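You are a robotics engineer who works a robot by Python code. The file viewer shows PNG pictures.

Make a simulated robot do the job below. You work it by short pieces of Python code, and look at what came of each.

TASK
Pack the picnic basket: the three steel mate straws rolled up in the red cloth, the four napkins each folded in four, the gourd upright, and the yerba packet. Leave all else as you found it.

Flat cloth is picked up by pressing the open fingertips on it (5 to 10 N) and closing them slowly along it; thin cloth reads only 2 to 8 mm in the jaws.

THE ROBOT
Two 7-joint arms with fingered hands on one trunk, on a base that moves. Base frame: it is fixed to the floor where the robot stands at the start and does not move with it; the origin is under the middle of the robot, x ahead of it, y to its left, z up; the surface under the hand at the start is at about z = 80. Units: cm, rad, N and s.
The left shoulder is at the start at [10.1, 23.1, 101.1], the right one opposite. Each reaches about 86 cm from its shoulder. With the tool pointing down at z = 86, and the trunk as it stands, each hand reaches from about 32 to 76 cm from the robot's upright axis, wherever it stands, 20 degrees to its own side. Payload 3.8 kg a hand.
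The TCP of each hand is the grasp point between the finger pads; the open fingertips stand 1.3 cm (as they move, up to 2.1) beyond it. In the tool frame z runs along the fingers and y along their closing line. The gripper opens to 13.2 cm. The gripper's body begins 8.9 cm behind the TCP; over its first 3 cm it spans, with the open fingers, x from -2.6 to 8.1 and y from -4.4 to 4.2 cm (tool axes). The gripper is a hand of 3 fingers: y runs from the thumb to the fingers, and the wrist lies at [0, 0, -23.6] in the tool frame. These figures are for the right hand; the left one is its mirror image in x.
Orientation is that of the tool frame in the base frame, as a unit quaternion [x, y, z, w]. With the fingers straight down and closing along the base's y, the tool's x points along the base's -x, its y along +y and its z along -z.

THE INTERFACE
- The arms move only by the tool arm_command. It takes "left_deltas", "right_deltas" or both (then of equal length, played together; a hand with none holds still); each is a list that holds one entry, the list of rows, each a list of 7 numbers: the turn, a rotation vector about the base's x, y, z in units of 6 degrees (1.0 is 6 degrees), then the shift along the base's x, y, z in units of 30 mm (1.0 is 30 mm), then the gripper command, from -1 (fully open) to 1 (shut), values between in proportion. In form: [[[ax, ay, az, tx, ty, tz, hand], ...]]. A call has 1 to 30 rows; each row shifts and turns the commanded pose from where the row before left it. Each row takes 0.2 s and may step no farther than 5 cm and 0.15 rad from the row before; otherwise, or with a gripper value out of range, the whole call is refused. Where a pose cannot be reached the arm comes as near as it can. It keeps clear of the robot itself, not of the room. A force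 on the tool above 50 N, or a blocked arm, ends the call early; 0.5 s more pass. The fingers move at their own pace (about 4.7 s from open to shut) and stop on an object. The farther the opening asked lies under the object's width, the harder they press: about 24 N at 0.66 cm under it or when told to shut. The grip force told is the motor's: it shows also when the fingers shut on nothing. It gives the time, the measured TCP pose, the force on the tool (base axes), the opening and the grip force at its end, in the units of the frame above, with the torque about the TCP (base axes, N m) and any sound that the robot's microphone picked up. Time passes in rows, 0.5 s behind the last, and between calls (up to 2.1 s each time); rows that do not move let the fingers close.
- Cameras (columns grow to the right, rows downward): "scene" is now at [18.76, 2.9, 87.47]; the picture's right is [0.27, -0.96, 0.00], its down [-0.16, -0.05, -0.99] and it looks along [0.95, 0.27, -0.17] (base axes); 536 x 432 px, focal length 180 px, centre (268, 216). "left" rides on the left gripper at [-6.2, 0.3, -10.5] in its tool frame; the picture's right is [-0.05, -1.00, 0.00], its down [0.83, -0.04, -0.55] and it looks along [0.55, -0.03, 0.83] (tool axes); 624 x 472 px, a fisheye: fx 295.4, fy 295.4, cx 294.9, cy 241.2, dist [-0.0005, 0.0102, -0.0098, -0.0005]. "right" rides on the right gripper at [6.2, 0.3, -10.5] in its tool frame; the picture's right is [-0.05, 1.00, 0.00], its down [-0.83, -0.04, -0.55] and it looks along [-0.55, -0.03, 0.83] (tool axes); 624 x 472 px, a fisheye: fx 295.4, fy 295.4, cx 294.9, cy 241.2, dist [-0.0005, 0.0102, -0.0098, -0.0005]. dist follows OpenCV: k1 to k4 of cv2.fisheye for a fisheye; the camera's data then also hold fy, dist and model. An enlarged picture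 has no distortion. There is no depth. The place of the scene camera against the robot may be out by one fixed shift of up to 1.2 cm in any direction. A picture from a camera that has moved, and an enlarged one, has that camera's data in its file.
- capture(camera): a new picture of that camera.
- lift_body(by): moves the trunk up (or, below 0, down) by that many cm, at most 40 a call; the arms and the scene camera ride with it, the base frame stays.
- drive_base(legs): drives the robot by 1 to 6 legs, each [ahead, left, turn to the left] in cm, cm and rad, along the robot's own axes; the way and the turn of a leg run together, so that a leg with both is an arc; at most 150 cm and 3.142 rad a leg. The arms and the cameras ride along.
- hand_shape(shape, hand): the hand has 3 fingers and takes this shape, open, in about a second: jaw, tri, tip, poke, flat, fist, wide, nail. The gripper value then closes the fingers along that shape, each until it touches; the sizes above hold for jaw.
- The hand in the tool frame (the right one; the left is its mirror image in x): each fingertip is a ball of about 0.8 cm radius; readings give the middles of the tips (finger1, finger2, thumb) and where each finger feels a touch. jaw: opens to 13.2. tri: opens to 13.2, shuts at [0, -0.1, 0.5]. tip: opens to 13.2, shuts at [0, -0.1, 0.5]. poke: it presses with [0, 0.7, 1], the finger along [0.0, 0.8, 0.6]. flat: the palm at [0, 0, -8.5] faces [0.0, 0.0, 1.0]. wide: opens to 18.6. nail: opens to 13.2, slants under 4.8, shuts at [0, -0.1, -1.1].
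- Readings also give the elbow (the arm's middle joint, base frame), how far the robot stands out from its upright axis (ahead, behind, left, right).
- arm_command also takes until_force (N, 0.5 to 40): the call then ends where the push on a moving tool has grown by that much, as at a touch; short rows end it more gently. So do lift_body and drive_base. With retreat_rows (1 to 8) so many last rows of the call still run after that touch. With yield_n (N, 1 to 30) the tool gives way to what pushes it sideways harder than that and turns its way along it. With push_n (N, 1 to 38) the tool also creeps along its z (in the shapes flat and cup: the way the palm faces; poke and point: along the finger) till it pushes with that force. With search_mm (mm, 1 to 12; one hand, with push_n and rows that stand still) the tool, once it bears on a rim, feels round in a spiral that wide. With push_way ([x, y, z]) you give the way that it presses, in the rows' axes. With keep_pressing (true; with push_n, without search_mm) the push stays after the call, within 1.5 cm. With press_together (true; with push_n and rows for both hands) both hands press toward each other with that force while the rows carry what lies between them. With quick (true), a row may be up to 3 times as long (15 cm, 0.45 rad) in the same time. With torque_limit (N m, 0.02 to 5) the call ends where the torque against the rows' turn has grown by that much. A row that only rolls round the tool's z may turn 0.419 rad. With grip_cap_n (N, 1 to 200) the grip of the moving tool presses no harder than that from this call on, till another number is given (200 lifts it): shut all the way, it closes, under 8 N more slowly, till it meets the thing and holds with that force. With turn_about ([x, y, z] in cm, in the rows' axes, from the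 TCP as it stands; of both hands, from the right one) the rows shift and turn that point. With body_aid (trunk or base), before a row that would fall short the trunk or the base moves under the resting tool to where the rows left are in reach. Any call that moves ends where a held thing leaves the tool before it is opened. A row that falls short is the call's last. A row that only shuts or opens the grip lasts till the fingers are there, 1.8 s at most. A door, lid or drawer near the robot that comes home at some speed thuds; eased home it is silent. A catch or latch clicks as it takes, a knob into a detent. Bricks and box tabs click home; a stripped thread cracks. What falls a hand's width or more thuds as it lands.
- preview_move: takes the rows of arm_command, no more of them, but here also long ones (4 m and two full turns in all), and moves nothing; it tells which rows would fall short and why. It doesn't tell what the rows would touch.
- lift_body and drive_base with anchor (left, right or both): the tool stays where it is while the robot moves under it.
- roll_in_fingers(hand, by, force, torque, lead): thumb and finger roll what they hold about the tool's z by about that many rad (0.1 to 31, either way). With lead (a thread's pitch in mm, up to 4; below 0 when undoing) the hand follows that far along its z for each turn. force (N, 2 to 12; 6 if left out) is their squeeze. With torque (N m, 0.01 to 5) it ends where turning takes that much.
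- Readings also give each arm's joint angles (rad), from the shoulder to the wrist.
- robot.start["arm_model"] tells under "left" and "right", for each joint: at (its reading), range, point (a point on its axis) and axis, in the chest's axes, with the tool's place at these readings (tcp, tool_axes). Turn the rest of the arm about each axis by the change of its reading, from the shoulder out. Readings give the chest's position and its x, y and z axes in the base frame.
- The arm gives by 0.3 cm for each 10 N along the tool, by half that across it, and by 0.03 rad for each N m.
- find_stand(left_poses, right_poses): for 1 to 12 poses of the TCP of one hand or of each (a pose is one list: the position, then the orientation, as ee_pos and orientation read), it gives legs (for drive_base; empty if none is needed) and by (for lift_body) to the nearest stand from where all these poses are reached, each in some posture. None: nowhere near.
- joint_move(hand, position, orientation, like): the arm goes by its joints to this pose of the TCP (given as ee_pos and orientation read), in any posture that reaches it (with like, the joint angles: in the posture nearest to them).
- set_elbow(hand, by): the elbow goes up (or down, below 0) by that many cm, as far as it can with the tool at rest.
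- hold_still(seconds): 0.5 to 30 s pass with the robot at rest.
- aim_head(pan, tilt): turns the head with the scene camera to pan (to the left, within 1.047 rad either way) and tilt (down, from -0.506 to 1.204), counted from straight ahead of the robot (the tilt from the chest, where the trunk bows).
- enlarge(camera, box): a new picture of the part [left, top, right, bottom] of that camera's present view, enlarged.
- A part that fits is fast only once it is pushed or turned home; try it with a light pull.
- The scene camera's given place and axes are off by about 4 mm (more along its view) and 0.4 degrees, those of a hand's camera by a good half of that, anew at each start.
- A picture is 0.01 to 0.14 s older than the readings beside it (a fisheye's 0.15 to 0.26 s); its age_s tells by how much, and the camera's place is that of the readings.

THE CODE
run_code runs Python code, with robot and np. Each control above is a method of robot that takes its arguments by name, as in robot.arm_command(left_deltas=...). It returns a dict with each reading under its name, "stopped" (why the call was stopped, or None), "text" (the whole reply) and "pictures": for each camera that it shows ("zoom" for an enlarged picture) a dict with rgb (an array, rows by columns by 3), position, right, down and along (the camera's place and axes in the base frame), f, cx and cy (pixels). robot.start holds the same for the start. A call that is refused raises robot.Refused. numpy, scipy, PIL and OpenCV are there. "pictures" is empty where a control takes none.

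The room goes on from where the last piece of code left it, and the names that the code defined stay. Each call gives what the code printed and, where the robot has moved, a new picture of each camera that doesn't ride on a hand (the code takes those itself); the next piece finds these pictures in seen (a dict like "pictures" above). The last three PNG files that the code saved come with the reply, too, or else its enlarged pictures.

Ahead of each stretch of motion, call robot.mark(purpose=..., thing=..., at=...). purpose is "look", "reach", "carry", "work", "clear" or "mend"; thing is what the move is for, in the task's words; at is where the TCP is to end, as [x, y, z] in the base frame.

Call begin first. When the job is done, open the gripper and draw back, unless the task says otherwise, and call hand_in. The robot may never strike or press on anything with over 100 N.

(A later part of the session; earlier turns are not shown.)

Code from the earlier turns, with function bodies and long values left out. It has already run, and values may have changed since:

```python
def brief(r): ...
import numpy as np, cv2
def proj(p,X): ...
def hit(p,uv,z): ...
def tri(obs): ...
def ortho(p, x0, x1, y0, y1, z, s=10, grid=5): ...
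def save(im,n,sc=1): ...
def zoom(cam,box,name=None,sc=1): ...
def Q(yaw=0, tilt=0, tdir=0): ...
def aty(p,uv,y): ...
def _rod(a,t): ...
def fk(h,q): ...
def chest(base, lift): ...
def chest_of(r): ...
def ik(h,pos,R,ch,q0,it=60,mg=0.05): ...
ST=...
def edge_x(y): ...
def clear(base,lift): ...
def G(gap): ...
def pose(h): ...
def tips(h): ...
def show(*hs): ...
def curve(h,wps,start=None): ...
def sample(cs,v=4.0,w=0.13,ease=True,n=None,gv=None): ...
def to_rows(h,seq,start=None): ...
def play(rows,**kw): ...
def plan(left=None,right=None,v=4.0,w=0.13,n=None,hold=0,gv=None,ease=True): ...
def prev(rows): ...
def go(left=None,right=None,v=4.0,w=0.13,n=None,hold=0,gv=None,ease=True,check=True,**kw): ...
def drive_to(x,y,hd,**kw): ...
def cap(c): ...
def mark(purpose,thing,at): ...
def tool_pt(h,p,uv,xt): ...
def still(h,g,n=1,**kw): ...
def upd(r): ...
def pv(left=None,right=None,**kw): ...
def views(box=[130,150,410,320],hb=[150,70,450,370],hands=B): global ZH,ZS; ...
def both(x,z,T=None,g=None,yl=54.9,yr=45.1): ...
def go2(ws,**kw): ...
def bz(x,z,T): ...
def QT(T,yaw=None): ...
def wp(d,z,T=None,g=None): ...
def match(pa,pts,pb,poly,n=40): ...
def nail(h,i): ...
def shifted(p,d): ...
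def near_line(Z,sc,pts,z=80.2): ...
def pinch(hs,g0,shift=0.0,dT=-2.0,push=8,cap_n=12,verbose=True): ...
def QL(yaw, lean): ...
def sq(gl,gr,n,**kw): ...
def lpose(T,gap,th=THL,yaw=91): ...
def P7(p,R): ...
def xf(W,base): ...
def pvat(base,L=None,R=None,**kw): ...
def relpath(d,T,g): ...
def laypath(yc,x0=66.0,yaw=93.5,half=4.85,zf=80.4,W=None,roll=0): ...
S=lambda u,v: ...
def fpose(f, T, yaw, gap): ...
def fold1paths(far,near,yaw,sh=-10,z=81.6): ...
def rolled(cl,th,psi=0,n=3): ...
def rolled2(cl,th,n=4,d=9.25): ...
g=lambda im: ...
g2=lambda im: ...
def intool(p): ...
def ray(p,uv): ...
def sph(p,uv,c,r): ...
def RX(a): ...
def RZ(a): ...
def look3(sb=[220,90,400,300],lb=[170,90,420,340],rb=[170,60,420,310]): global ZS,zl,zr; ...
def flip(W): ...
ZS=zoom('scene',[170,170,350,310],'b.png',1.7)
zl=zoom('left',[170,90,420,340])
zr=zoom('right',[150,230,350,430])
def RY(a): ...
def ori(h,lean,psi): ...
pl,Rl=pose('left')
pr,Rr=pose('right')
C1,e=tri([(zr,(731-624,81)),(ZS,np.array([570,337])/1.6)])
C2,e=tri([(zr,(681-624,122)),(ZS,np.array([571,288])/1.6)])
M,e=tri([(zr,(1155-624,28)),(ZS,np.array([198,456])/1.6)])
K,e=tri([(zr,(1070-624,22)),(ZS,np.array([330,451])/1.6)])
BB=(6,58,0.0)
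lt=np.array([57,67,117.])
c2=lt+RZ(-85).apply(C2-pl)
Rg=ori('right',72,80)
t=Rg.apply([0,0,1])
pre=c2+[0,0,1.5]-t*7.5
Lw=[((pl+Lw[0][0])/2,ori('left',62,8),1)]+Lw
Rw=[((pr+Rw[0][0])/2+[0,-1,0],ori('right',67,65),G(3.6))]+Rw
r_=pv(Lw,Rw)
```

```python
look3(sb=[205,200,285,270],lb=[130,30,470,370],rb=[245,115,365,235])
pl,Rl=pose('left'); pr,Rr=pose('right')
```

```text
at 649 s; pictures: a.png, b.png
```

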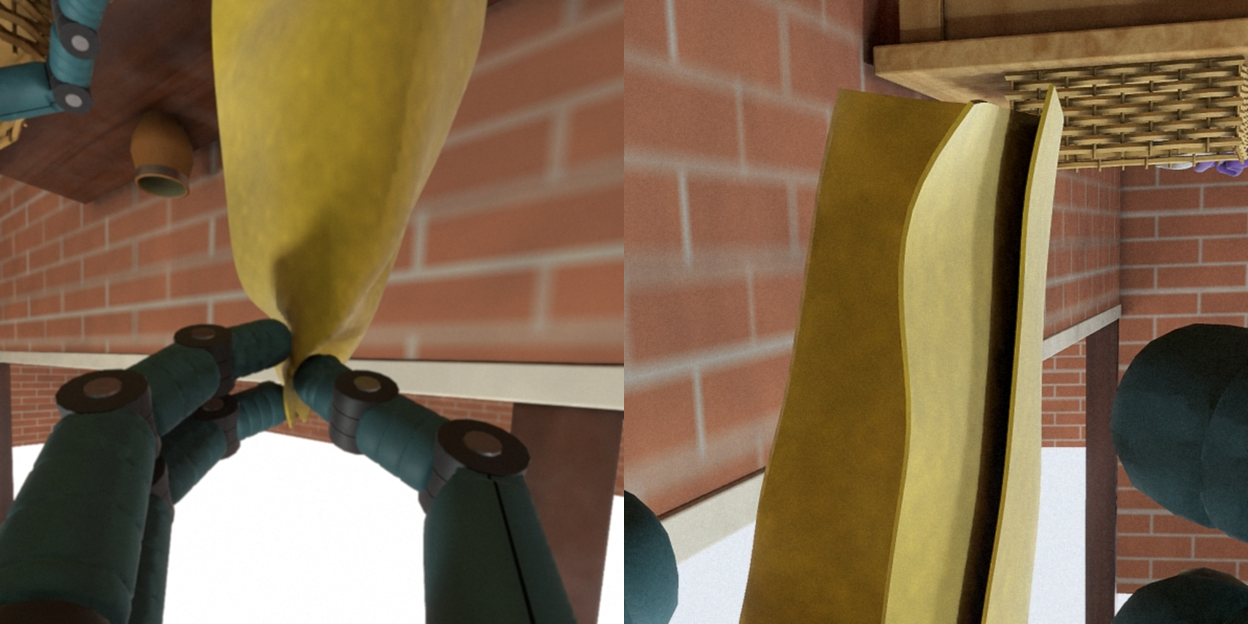

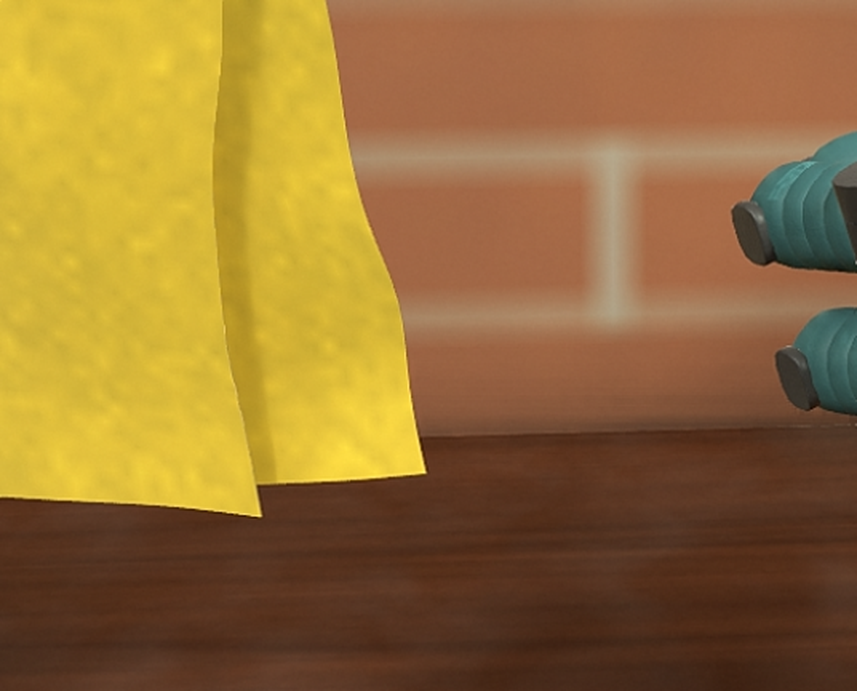

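```python
C2,e=tri([(zr,(972-624,103)),(ZS,np.array([426,473])/1.6)]); print(C2,e,Rr.inv().apply(C2-pr).round(2))
E2,e=tri([(zr,(912-624,215)),(ZS,np.array([402,315])/1.6)]); print(E2,e,Rr.inv().apply(E2-pr).round(2))
C1,e=tri([(zr,(1054-624,87)),(ZS,np.array([262,517])/1.6)]); print(C1,e,Rr.inv().apply(C1-pr).round(2))
P=np.array([C2[0]+0.35,C2[1]+1.45,C2[2]+1.7]); Rg=ori('right',76,86); t=Rg.apply([0,0,1]); gp=P-t*0.5
print(gp,np.linalg.norm(gp-pl))
R=[(gp-t*3.5,Rg,G(3.0)),(gp,Rg,G(2.4))]
R2=[((54,61,104),ori('right',50,88),1),((53,56,112),ori('right',22,90),1),((52,53,119),ori('right',0,90),1)]
print(pv(None,R+R2))
for k in range(1,4): print(prev(plan(None,R+R2[:k]))[1][-400:])
```

```text
[54.15 62.05 95.41] [0.52 0.52] [1.65 1.03 8.  ]
[55.21 62.57 97.2 ] [1.04 1.04] [-0.27  0.07  8.13]
[53.32 64.55 95.04] [0.52 0.52] [ 1.29  2.29 10.32]
[54.47 63.01 97.23] 20.32227395513567
(14, ['every row is in reach'])
every row is in reach
right fingertips at the last pose, as now bent (base frame): [[51.4, 60.8, 102.7], [51.4, 62.2, 104.6], [56.7, 61.2, 103.8]]
every row is in reach
right fingertips at the last pose, as now bent (base frame): [[50.4, 55.1, 111.0], [50.4, 57.3, 112.0], [55.7, 56.2, 111.7]]
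every row is in reach
right fingertips at the last pose, as now bent (base frame): [[49.4, 51.8, 118.4], [49.4, 54.2, 118.5], [54.7, 53.0, 118.6]]
at 649 s; pictures: scene
```

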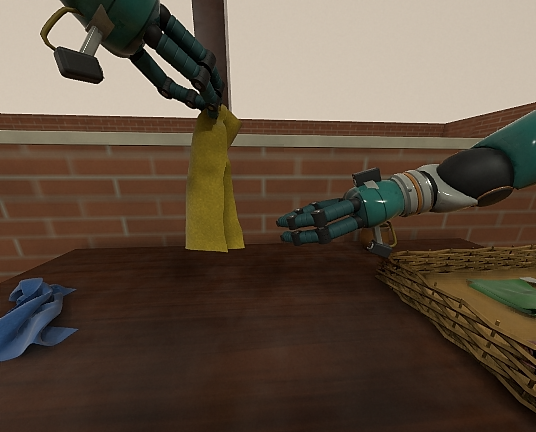

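```python
P=np.array([54.3,63.3,97.0]); gp=P-t*0.5
R=[(gp-t*3.5,Rg,G(3.0)),(gp,Rg,G(2.4))]
mark('mend','yellow napkin',gp)
go(right=R,v=2.0,hold=1)
show('right')
look3(sb=[205,200,285,270],lb=[130,30,470,370],rb=[215,130,375,290])
```

```text
t 650.9 stopped: None base [6.0, 58.54, -0.004] chest [5.07, 58.57, 117.81]
  right [54.29 62.85 97.1 ] z [ 0.07  0.97 -0.24] y [-1.    0.07 -0.  ] F [-0.7, 0.2, 2.2] gap 2.29 gf 0.0 jaw q [ 1.68  0.87 -1.96  1.64  0.8   0.58 -0.91]
    tips [[52.24, 63.18, 95.87], [52.39, 63.84, 98.18], [56.42, 63.07, 96.98]] {}
  > right joints allow a turn about the tool's z of: [4.189, -3.491]
  > stops so far: 1
at 651 s; pictures: scene, a.png, b.png
```

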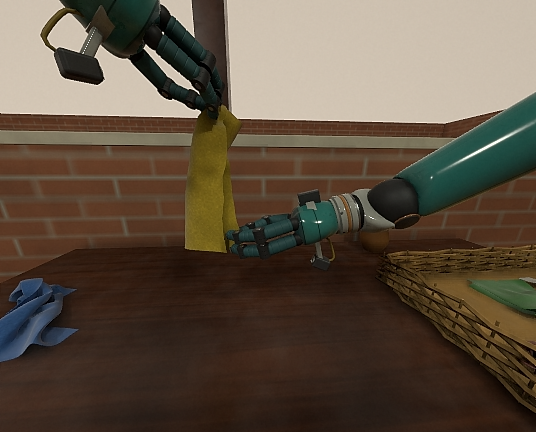

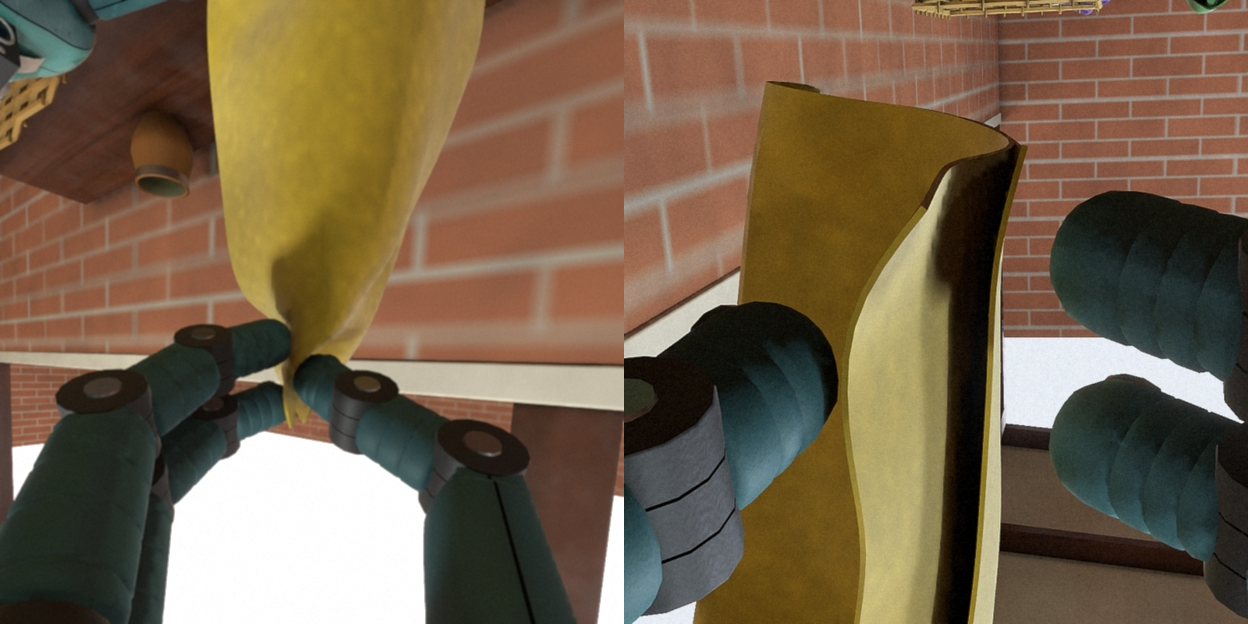

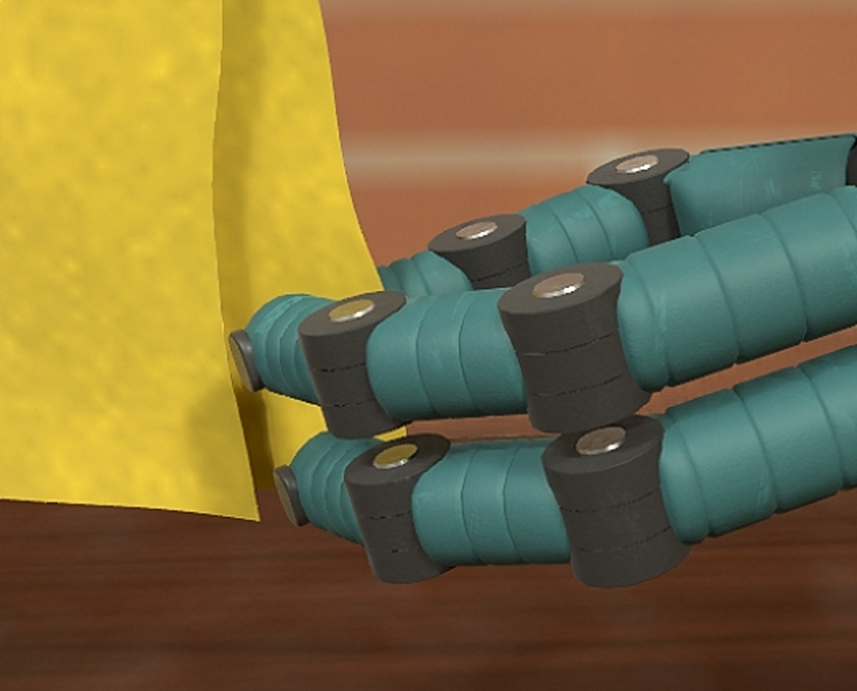

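```python
pr,Rr=pose('right')
go(right=[(pr+[0.3,-0.15,0],Rr,G(1.0))],n=3)
still('right',1,2,grip_cap_n=12)
show('right')
look3(sb=[205,200,285,270],lb=[130,30,470,370],rb=[215,130,375,290])
```

```text
t 655.2 stopped: None base [6.0, 58.54, -0.004] chest [5.07, 58.58, 117.81]
  right [54.56 62.71 97.16] z [ 0.07  0.97 -0.24] y [-1.    0.07 -0.  ] F [-0.4, 0.2, 3.0] gap 0.0 gf 11.7 jaw q [ 1.68  0.86 -1.97  1.63  0.79  0.59 -0.9 ]
    tips [[54.27, 63.01, 95.89], [54.17, 63.57, 98.19], [55.18, 63.14, 97.03]] {}
  > right joints allow a turn about the tool's z of: [4.189, -3.491]
  > stops so far: 1
at 655 s; pictures: scene, a.png, b.png
```

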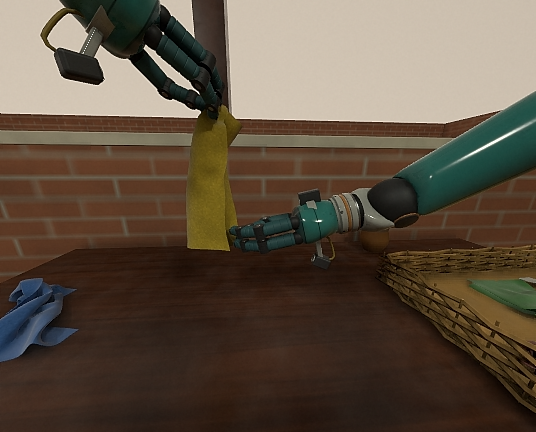

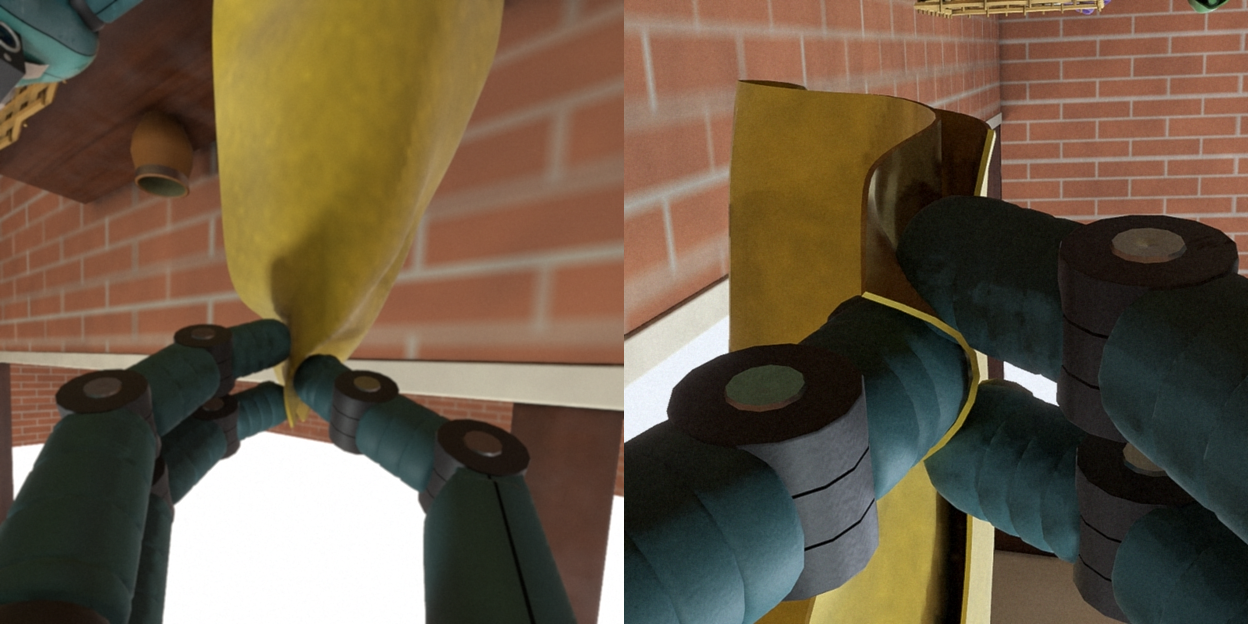

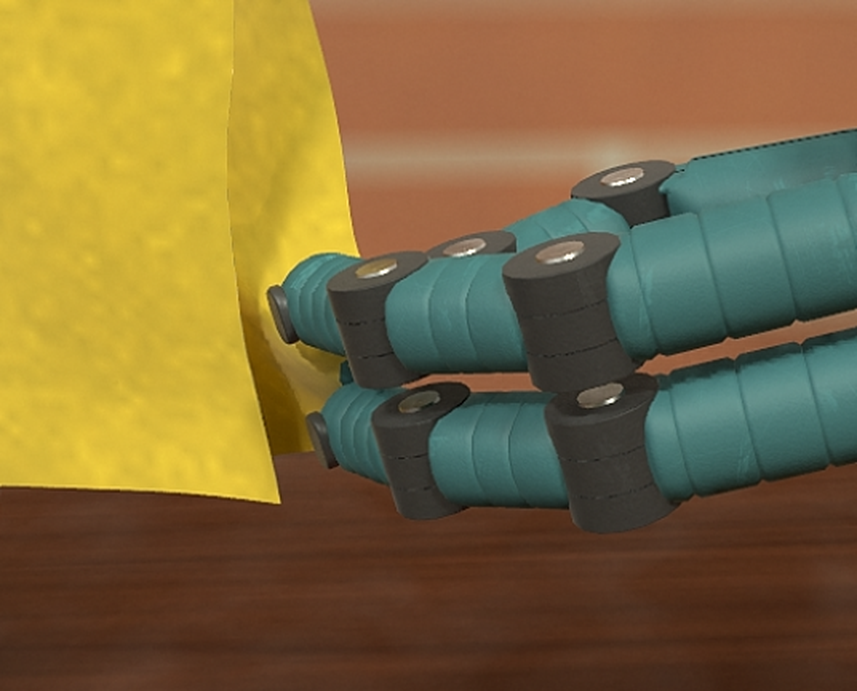

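```python
pl,Rl=pose('left'); pr,Rr=pose('right')
for lf in (-20,-35,-50):
    R=[((54,60.5,104),ori('right',48,88),1),((53,57,112),ori('right',15,90),1),((52,55,118),ori('right',lf,90),1)]
    L=[((56,70,114),ori('left',62,-55),1),((54.5,71.5,111.5),ori('left',62,-72),1),((53,70,110.5),ori('left',62,-85),1)]
    print(lf,pv(L,R,w=0.15))
```

```text
-20 (13, ['every row is in reach'])
-35 (14, ['every row is in reach'])
-50 (16, ['every row is in reach'])
at 655 s; pictures: scene
```

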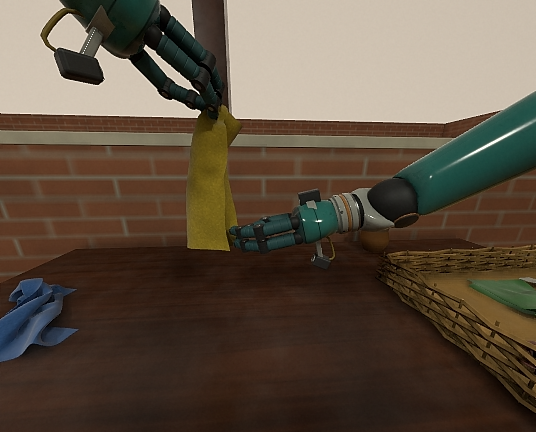

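```python
R=[((54,60.5,104),ori('right',46,88),1),((53,57,112),ori('right',5,90),1),((52,55,118),ori('right',-45,90),1)]
L=[((56,70,114),ori('left',62,-55),1),((54.5,71.5,111.5),ori('left',62,-72),1),((53,70.5,109.5),ori('left',62,-85),1)]
mark('mend','yellow napkin',R[-1][0])
go(left=L,right=R,w=0.15)
L2=[((53,71,109.3),ori('left',62,-86),G(1.8)),((53,73.5,108.5),ori('left',64,-88),G(3.6)),((52.5,74,101),ori('left',70,-90),G(3.6))]
go(left=L2[:1],n=2); go(left=L2[1:],n=6,hold=4)
show('left','right')
look3(sb=[180,70,400,330],lb=[150,50,450,350],rb=[130,60,470,400])
```

```text
t 662.7 stopped: None base [6.0, 58.54, -0.004] chest [5.18, 58.59, 117.75]
  left [ 52.42  73.96 100.97] z [-0.   -0.94 -0.34] y [-1.  0.  0.] F [0.0, 0.9, 0.5] gap 3.44 gf 0.0 jaw q [ 0.78  1.14 -0.58  1.64  2.41 -1.11 -2.88]
    tips [[49.83, 73.98, 99.7], [49.83, 73.04, 101.91], [55.09, 73.58, 100.91]] {}
  right [ 52.01  54.99 117.98] z [-0.   -0.7  -0.71] y [-1.  0. -0.] F [-0.4, 0.1, -0.8] gap 0.0 gf 12.1 jaw q [ 2.54  0.11 -2.28  0.92 -0.78  1.92  0.78]
    tips [[51.89, 53.74, 118.35], [51.56, 55.45, 116.74], [52.52, 54.72, 117.66]] {}
  > left joints allow a turn about the tool's z of: [0.349, -6.109]
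  > stops so far: 1
at 663 s; pictures: scene, a.png, b.png
```

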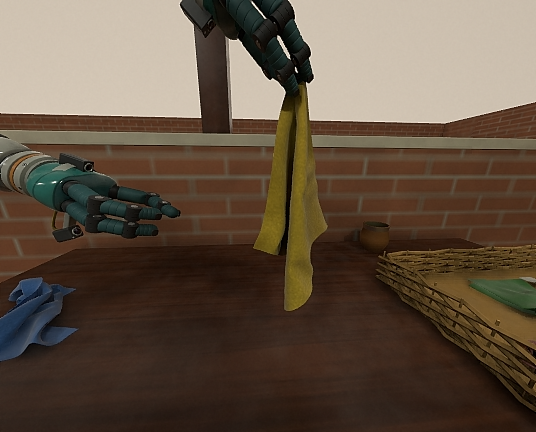

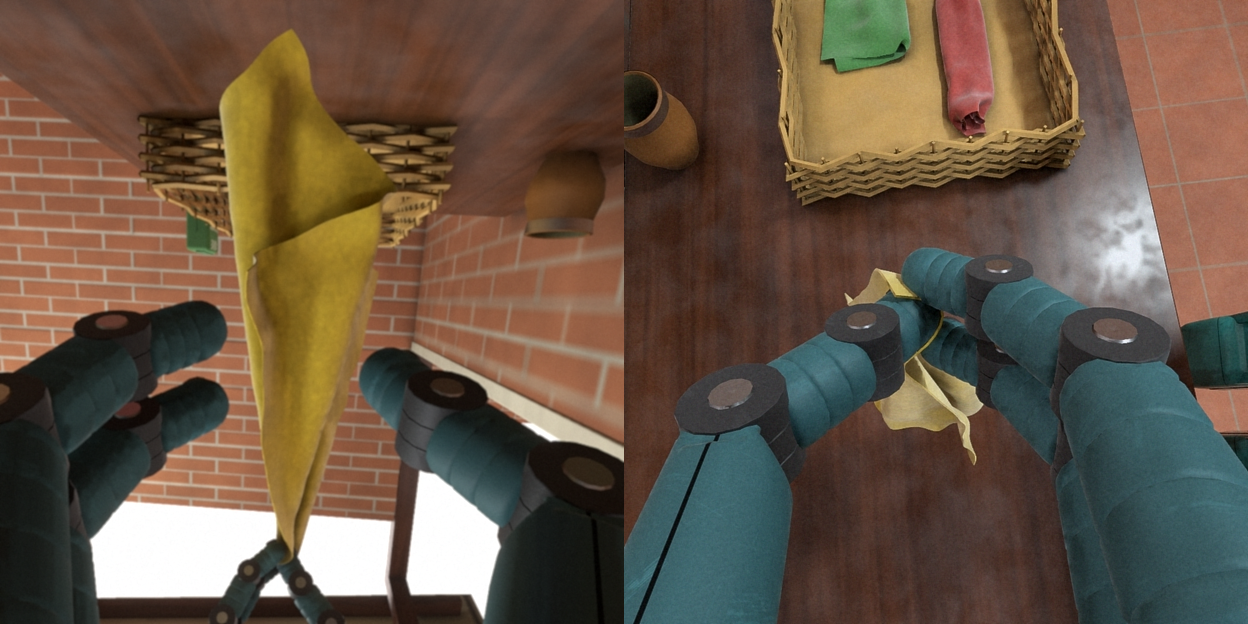

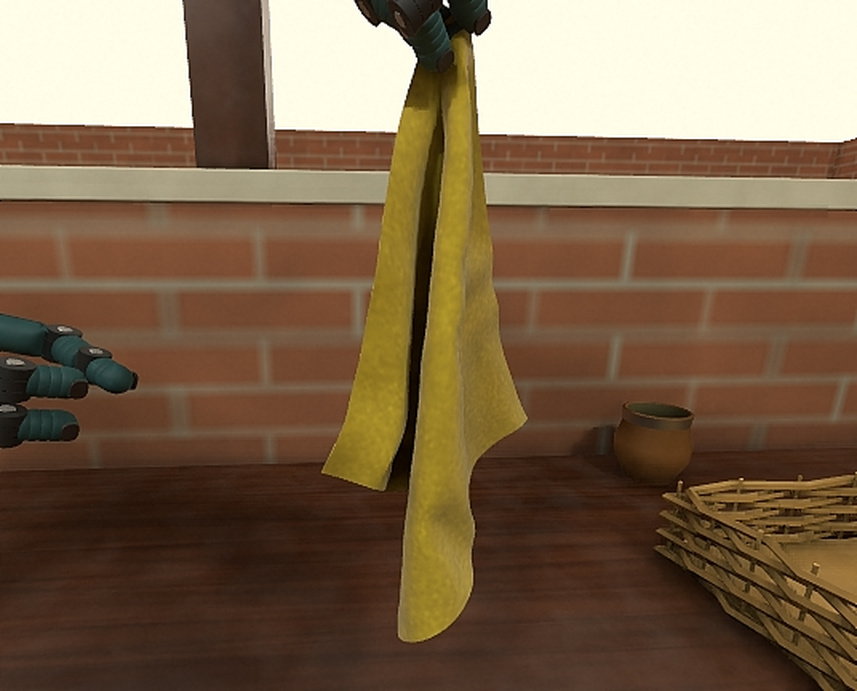

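```python
look3(sb=[235,200,305,265],lb=[235,130,335,230],rb=[275,255,365,345])
```

```text
at 665 s; pictures: a.png, b.png
```

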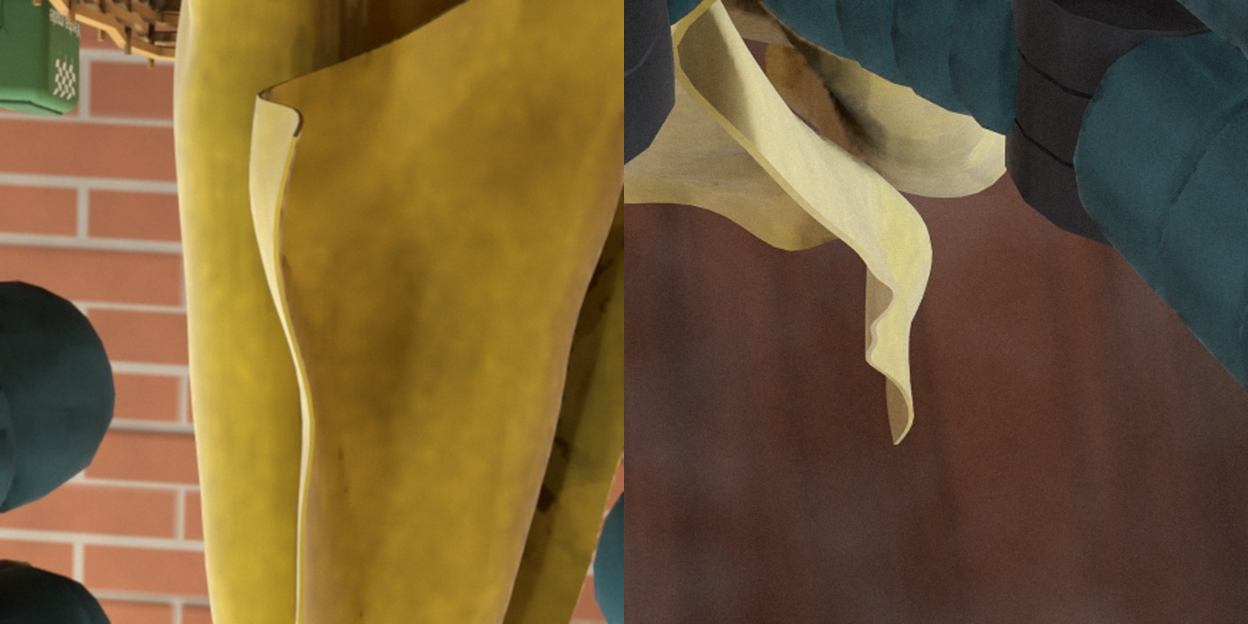

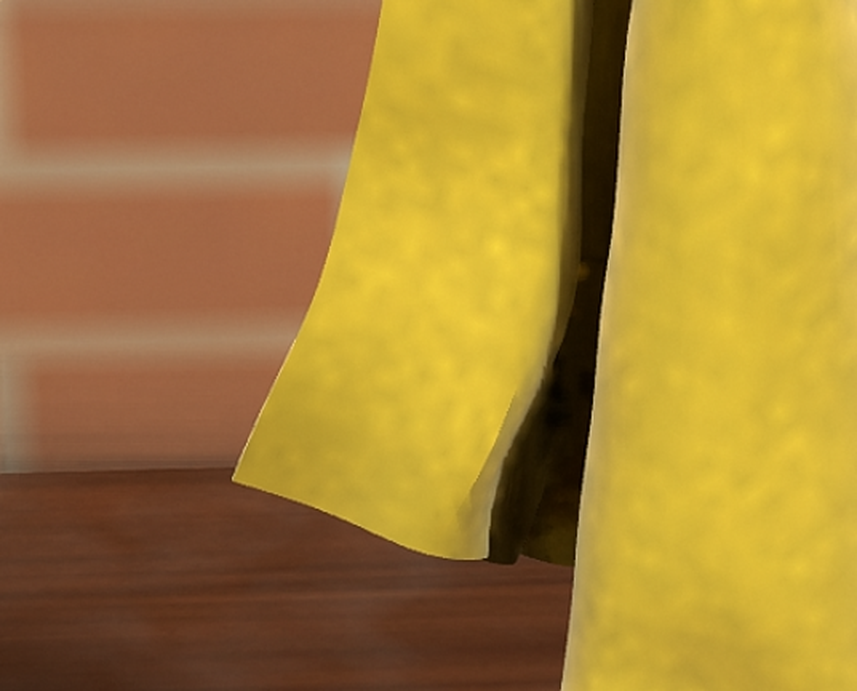

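```python
pl,Rl=pose('left'); pr,Rr=pose('right')
C,e=tri([(zl,(296,136)),(zr,(897-624,443)),(ZS,np.array([233,481])/1.6)]); print(C,e)
C_,e=tri([(zl,(296,136)),(zr,(897-624,443))]); print(C_,e)
K,e=tri([(zl,(260,95)),(ZS,np.array([487,558])/1.6)]); print(K,e)
P=np.array([C[0]-0.25,C[1]-2.0,C[2]+0.9]); Rg=ori('left',68,-90); t=Rg.apply([0,0,1]); gp=P-t*0.5
print(gp,np.linalg.norm(gp-pr))
Lg=[(gp-t*4,Rg,G(3.2)),(gp,Rg,G(2.6))]
Ls=[((52.5,66,100),ori('left',48,-90),1),((54.5,69,104),ori('left',24,-90),1),((57,70,108),ori('left',0,-90),1)]
Rs=[((52.8,53.5,114.5),ori('right',-32,90),1),((54.7,51.5,111),ori('right',-16,90),1),((57,50,108),ori('right',0,90),1)]
print(pv(Lg,v=2)); print(pv(Lg+Ls,[(pr,Rr,1)]*2+Rs))
```

```text
[51.06 60.63 97.34] [0.4  0.36 0.37]
[50.98 60.61 97.01] [0.29 0.29]
[50.7  57.32 96.46] [0.31 0.31]
[50.81 59.09 98.43] 20.01279095308535
(9, ['every row is in reach'])
(14, ['every row is in reach'])
at 667 s; pictures: scene
```

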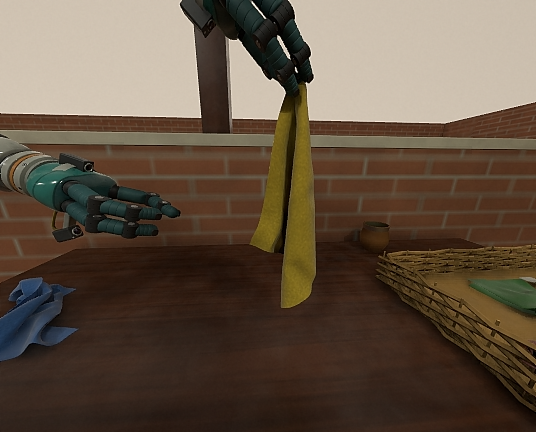

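```python
mark('mend','yellow napkin',gp)
go(left=Lg,v=2.5)
still('left',1,2,grip_cap_n=12)
show('left')
look3(sb=[215,190,315,280],lb=[215,130,375,290],rb=[255,235,385,365])
```

```text
t 670.6 stopped: None base [6.0, 58.54, -0.004] chest [5.13, 58.59, 117.79]
  left [50.83 59.14 98.44] z [-0.01 -0.93 -0.37] y [-1.  0.  0.] F [0.3, 0.4, 0.2] gap 0.0 gf 11.6 jaw q [ 0.9   0.88 -0.73  1.79  2.03 -0.85 -2.54]
    tips [[50.44, 59.13, 97.11], [50.29, 58.25, 99.43], [51.58, 58.8, 98.27]] {}
  > left joints allow a turn about the tool's z of: [0.524, -6.109]
  > stops so far: 1
at 671 s; pictures: scene, a.png, b.png
```

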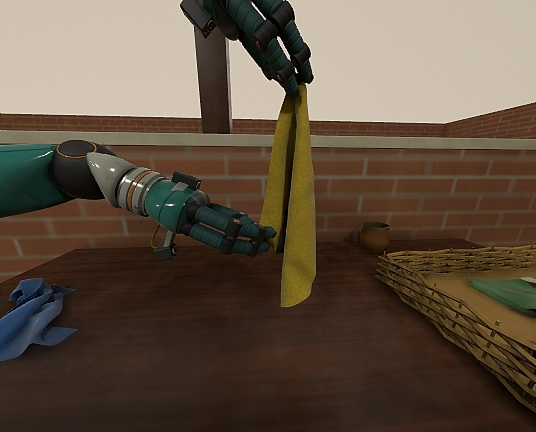

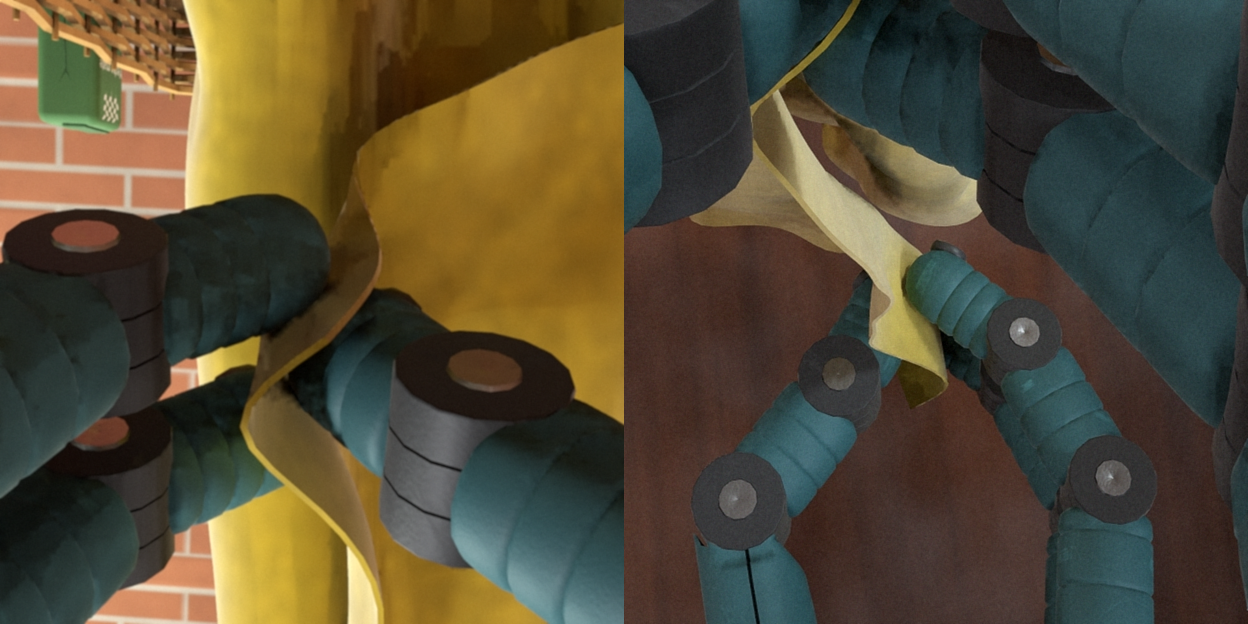

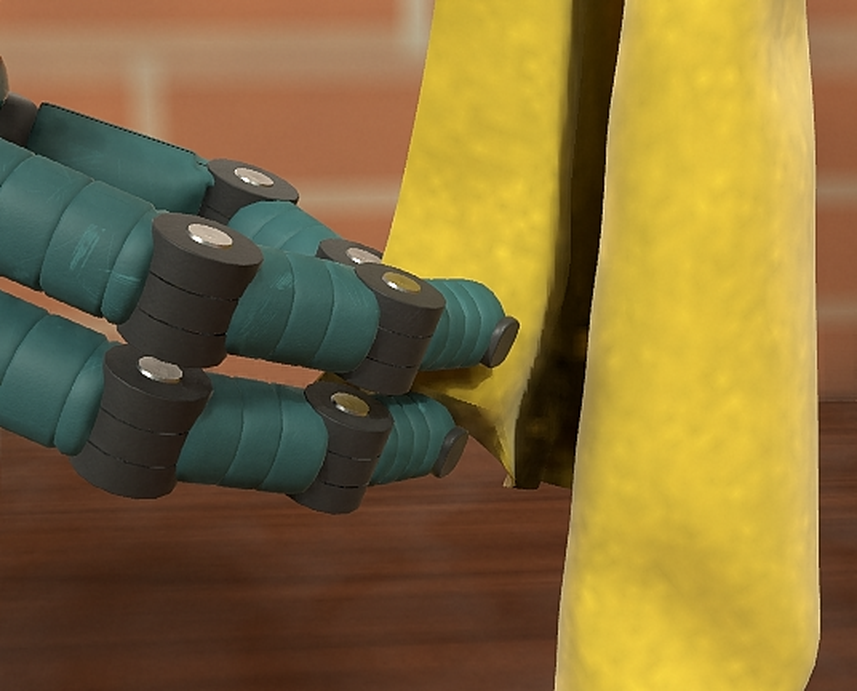

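```python
Ls=[((52.5,66,100.5),ori('left',48,-90),1),((55.5,69.3,104),ori('left',24,-90),1),((60,70.1,106.5),QT(2,90),1)]
Rs=[((53,53.5,114.5),ori('right',-32,90),1),((55.7,51.3,110.5),ori('right',-16,90),1),((60,50,106.5),QT(2,90),1)]
r_=pv(Ls,Rs); print(r_); assert r_[1]==['every row is in reach']
mark('mend','yellow napkin',Ls[-1][0])
go(left=Ls,right=Rs,v=2.8,hold=1)
upd(robot.aim_head(pan=0,tilt=0.5))
show('left','right')
views([160,60,400,280])
W=[(61.6,102.2,3,0.1),(58.6,98.8,4,0.2),(54.2,95,6,0.3),(48.8,90.3,9,0.3),(43.3,85.6,13,0.3),(39.7,82.3,15,0.3)]
yc=60.0
L=[((x,yc+10+s,z),QT(T,90),1) for x,z,T,s in W]
R=[((x,yc-10-s,z),QT(T,90),1) for x,z,T,s in W]
r_=pv(L,R,v=2.2); print(r_)
```

```text
(11, ['every row is in reach'])
t 674.6 stopped: None base [6.0, 58.54, -0.004] chest [5.16, 58.59, 117.76]
  left [ 59.96  70.08 106.53] z [ 0.04 -0.   -1.  ] y [-1.   -0.   -0.04] F [0.3, -2.2, 0.0] gap 0.0 gf 11.3 jaw q [ 1.75  0.79 -1.16  1.36  1.65 -1.73 -2.18]
    tips [[59.59, 71.31, 106.0], [59.44, 68.83, 106.05], [60.56, 69.95, 106.23]] {}
  right [ 59.97  49.96 106.54] z [ 0.03 -0.01 -1.  ] y [-1.   -0.   -0.03] F [0.2, 1.5, 0.0] gap 0.0 gf 12.0 jaw q [ 2.29  0.66 -2.11  1.28 -0.78  1.23  0.74]
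    tips [[59.76, 48.71, 105.85], [59.62, 51.21, 106.04], [60.33, 50.02, 106.09]] {}
  > stops so far: 1
(17, ['every row is in reach'])
at 675 s; pictures: scene, a.png, b.png
```

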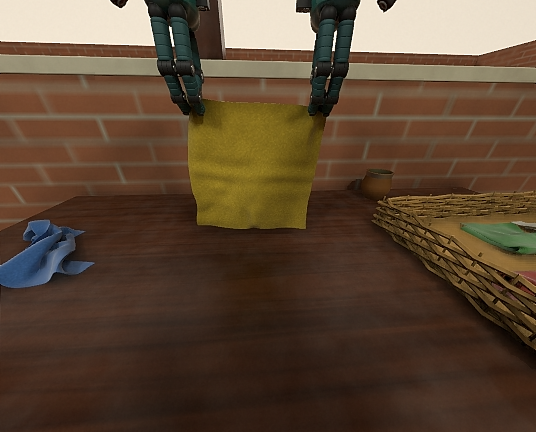

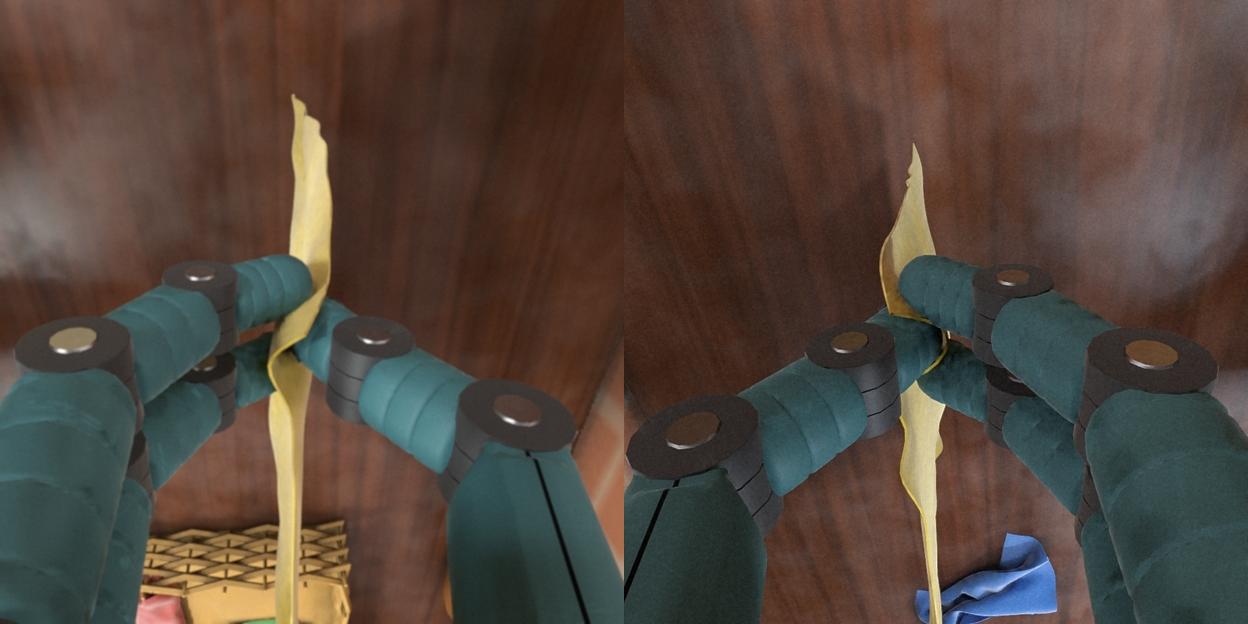

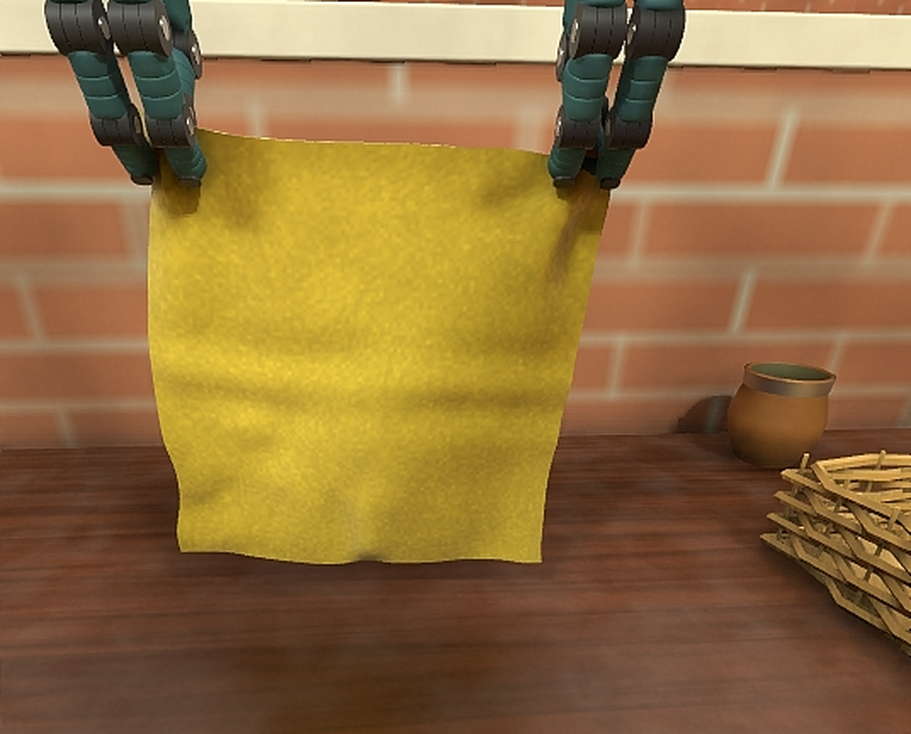

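```python
L=[((x,yc+9.95,z),QT(T,90),1) for x,z,T,s in W]
R=[((x,yc-9.95,z),QT(T,90),1) for x,z,T,s in W]
mark('work','yellow napkin',L[-1][0])
go(left=L,right=R,v=2.2)
show('left','right')
views([110,140,430,380])
pl,Rl=pose('left'); pr,Rr=pose('right')
relL=[(pl+[-0.5,0.3,0],QT(13,90),G(1.5)),(pl+[-1.5,1.5,0.2],QT(8,90),G(3.7))]
relR=[(pr+[-0.5,-0.3,0],QT(13,90),G(1.5)),(pr+[-1.5,-1.5,0.2],QT(8,90),G(3.7))]
def fold1m(near,far,yaw,sh=7):
    # mirrored: left near, right far, both yaw 180; sweep toward -y
    a=np.radians(yaw); w=-np.array([-np.sin(a),np.cos(a),0]); Y=180+yaw; out={}
    for h,c,T0 in (('left',near,-0.6),('right',far,-0.6)):
        c=np.array([c[0],c[1],0.0])
        pre=[(c+[0,0,86.6],QT(T0,Y),G(3.7)),(c+[0,0,81.6],QT(T0,Y),G(3.7))]
        lift=[(c+[0,0,84],QT(-2,Y),1),(c-w*sh*0.45+[0,0,90.5],QT(-1,Y),1),(c-w*sh+[0,0,93.6],QT(0,Y),1)]
        sw=[(c+w*(d-sh)+[0,0,zz],QT(T,Y),1) for d,zz,T in [(2.5,91.3,2),(7.0,88.8,8),(11.5,85.6,16),(14.5,83.1,22),(15.8,82.05,24)]]
        out[h]=(pre,lift,sw)
    return out,w
FP,w=fold1m((40,60),(60,60),0)
La=[(pl+[-1,1.5,4],QT(3,96),G(3.7)),((39.5,68,87.5),QT(0,135),G(3.7)),FP['left'][0][0]]
Ra=[(pr+[-0.5,-1.5,4],QT(3,96),G(3.7)),((51,50.5,87.5),QT(0,135),G(3.7)),FP['right'][0][0]]
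print(pv(relL+La,relR+Ra,w=0.15))
print(pv(relL+La+FP['left'][0][1:]+FP['left'][1]+FP['left'][2],relR+Ra+FP['right'][0][1:]+FP['right'][1]+FP['right'][2],w=0.3,v=7))
```

```text
t 679.2 stopped: None base [6.0, 58.54, -0.004] chest [5.16, 58.57, 117.77]
  left [39.68 69.9  82.24] z [ 0.26  0.   -0.97] y [-0.97  0.   -0.26] F [0.0, -2.2, 0.2] gap 0.0 gf 11.8 jaw q [ 1.25  0.87 -1.46  2.32  0.87 -1.48 -1.38]
    tips [[39.44, 71.13, 81.65], [39.27, 68.65, 81.65], [40.33, 69.77, 82.08]] {}
  right [39.73 50.04 82.22] z [ 0.26  0.   -0.97] y [-0.97  0.   -0.26] F [0.2, 1.3, 0.3] gap 0.0 gf 11.4 jaw q [ 2.02  0.56 -2.21  2.25 -2.18  0.85  2.32]
    tips [[39.67, 48.8, 81.49], [39.51, 51.29, 81.67], [40.19, 50.1, 81.87]] {}
  > left joints allow a turn about the tool's z of: [2.618, -4.887]
  > right joints allow a turn about the tool's z of: [1.745, -5.934]
  > stops so far: 1
(13, ['every row is in reach'])
(13, ['every row is in reach'])
at 679 s; pictures: scene, a.png, b.png
```

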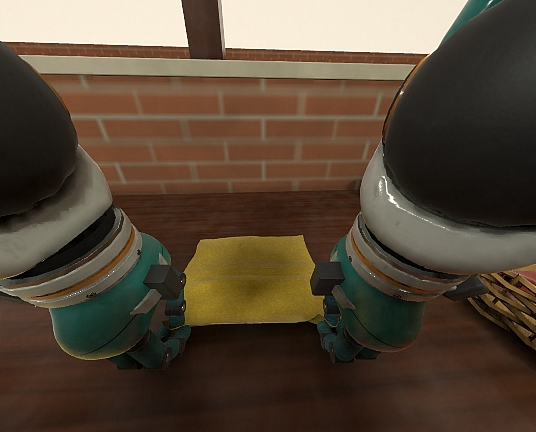

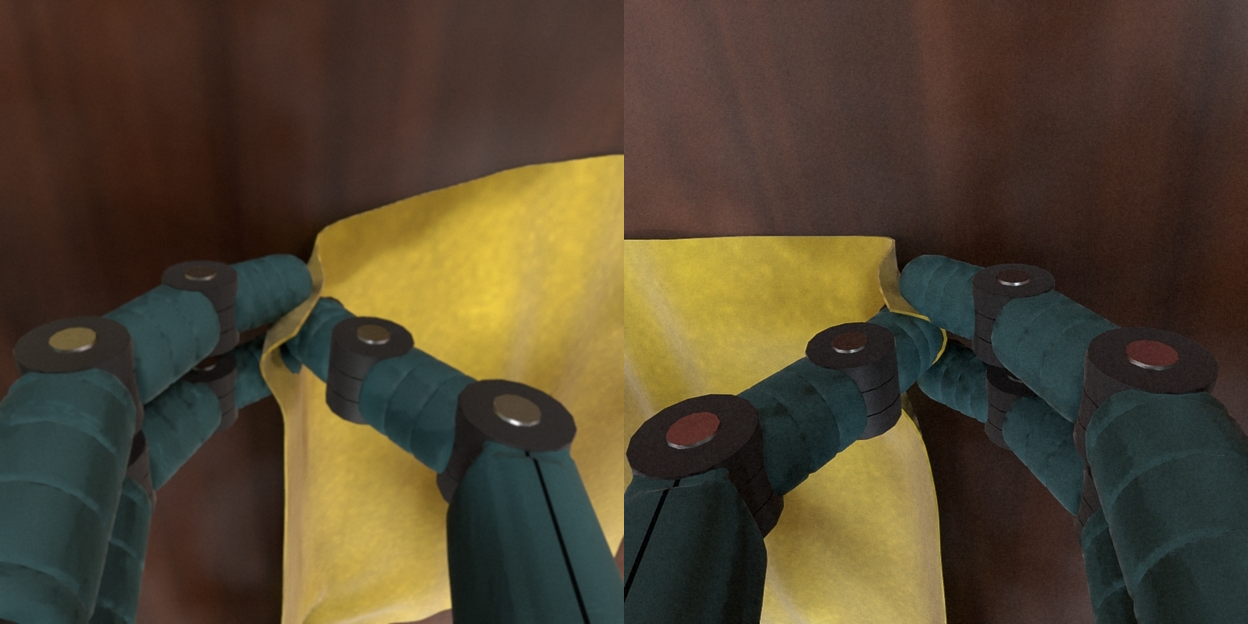

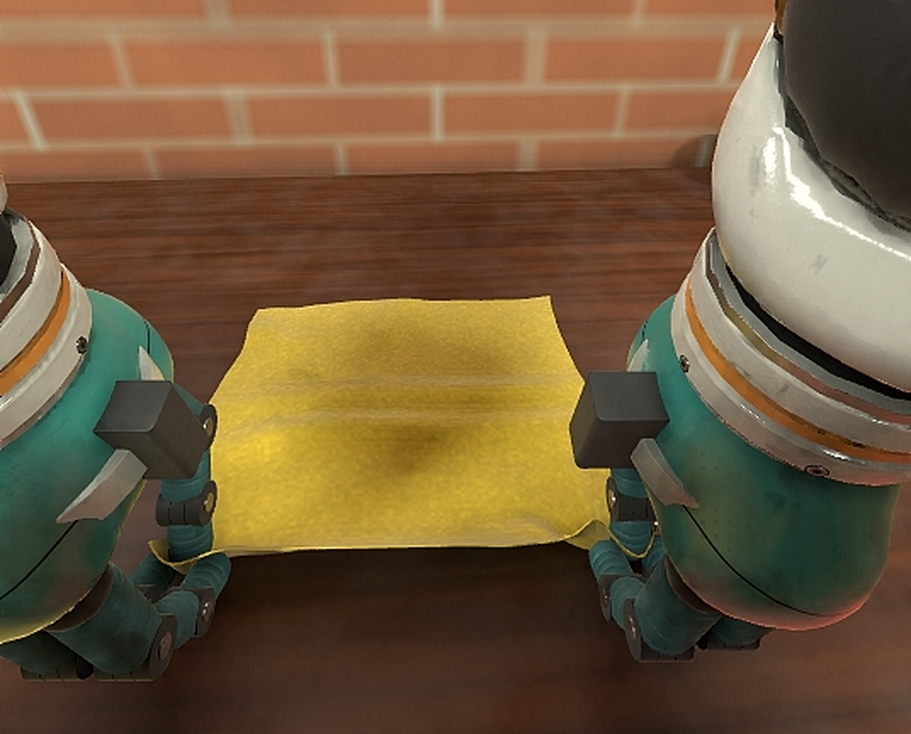

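```python
mark('clear','yellow napkin',relL[-1][0])
go(left=relL,right=relR,n=7)
mark('reach','yellow napkin',La[-1][0])
go(left=La,right=Ra,w=0.15,hold=1)
show('left','right'); print(ST['left_elbow'],ST['right_elbow'])
pL=cap('left'); pR=cap('right'); ZS=zoom('scene',[110,140,430,380],'b.png',1.7)
a=ortho(pL,32,68,40,80,79.9,s=15); b=ortho(pR,32,68,40,80,79.9,s=15)
save(np.hstack([a,b]),'a.png',1.0)
```

```text
t 684.0 stopped: None base [5.99, 58.54, -0.004] chest [5.16, 58.59, 117.75]
  left [39.94 59.98 86.64] z [ 0.01 -0.02 -1.  ] y [ 0.01 -1.    0.02] F [-0.1, -0.2, 0.0] gap 3.63 gf 0.0 jaw q [ 1.34  0.58 -1.23  2.    1.28 -1.61  0.09]
    tips [[38.73, 57.25, 86.15], [41.13, 57.4, 86.15], [39.92, 62.8, 86.16]] {}
  right [59.95 60.04 86.61] z [ 0.   -0.01 -1.  ] y [ 0.   -1.    0.01] F [0.0, 0.0, -0.2] gap 3.72 gf 0.2 jaw q [ 1.81  0.32 -1.8   0.99 -1.2   1.19 -0.62]
    tips [[61.13, 57.34, 86.14], [58.8, 57.4, 86.16], [60.0, 62.87, 86.18]] {}
  > left joints allow a turn about the tool's z of: [3.142, -2.967]
  > right joints allow a turn about the tool's z of: [4.014, -2.269]
  > stops so far: 1
[39.49, 90.2, 109.5] [41.5, 39.21, 120.5]
at 684 s; pictures: scene, b.png, a.png
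```

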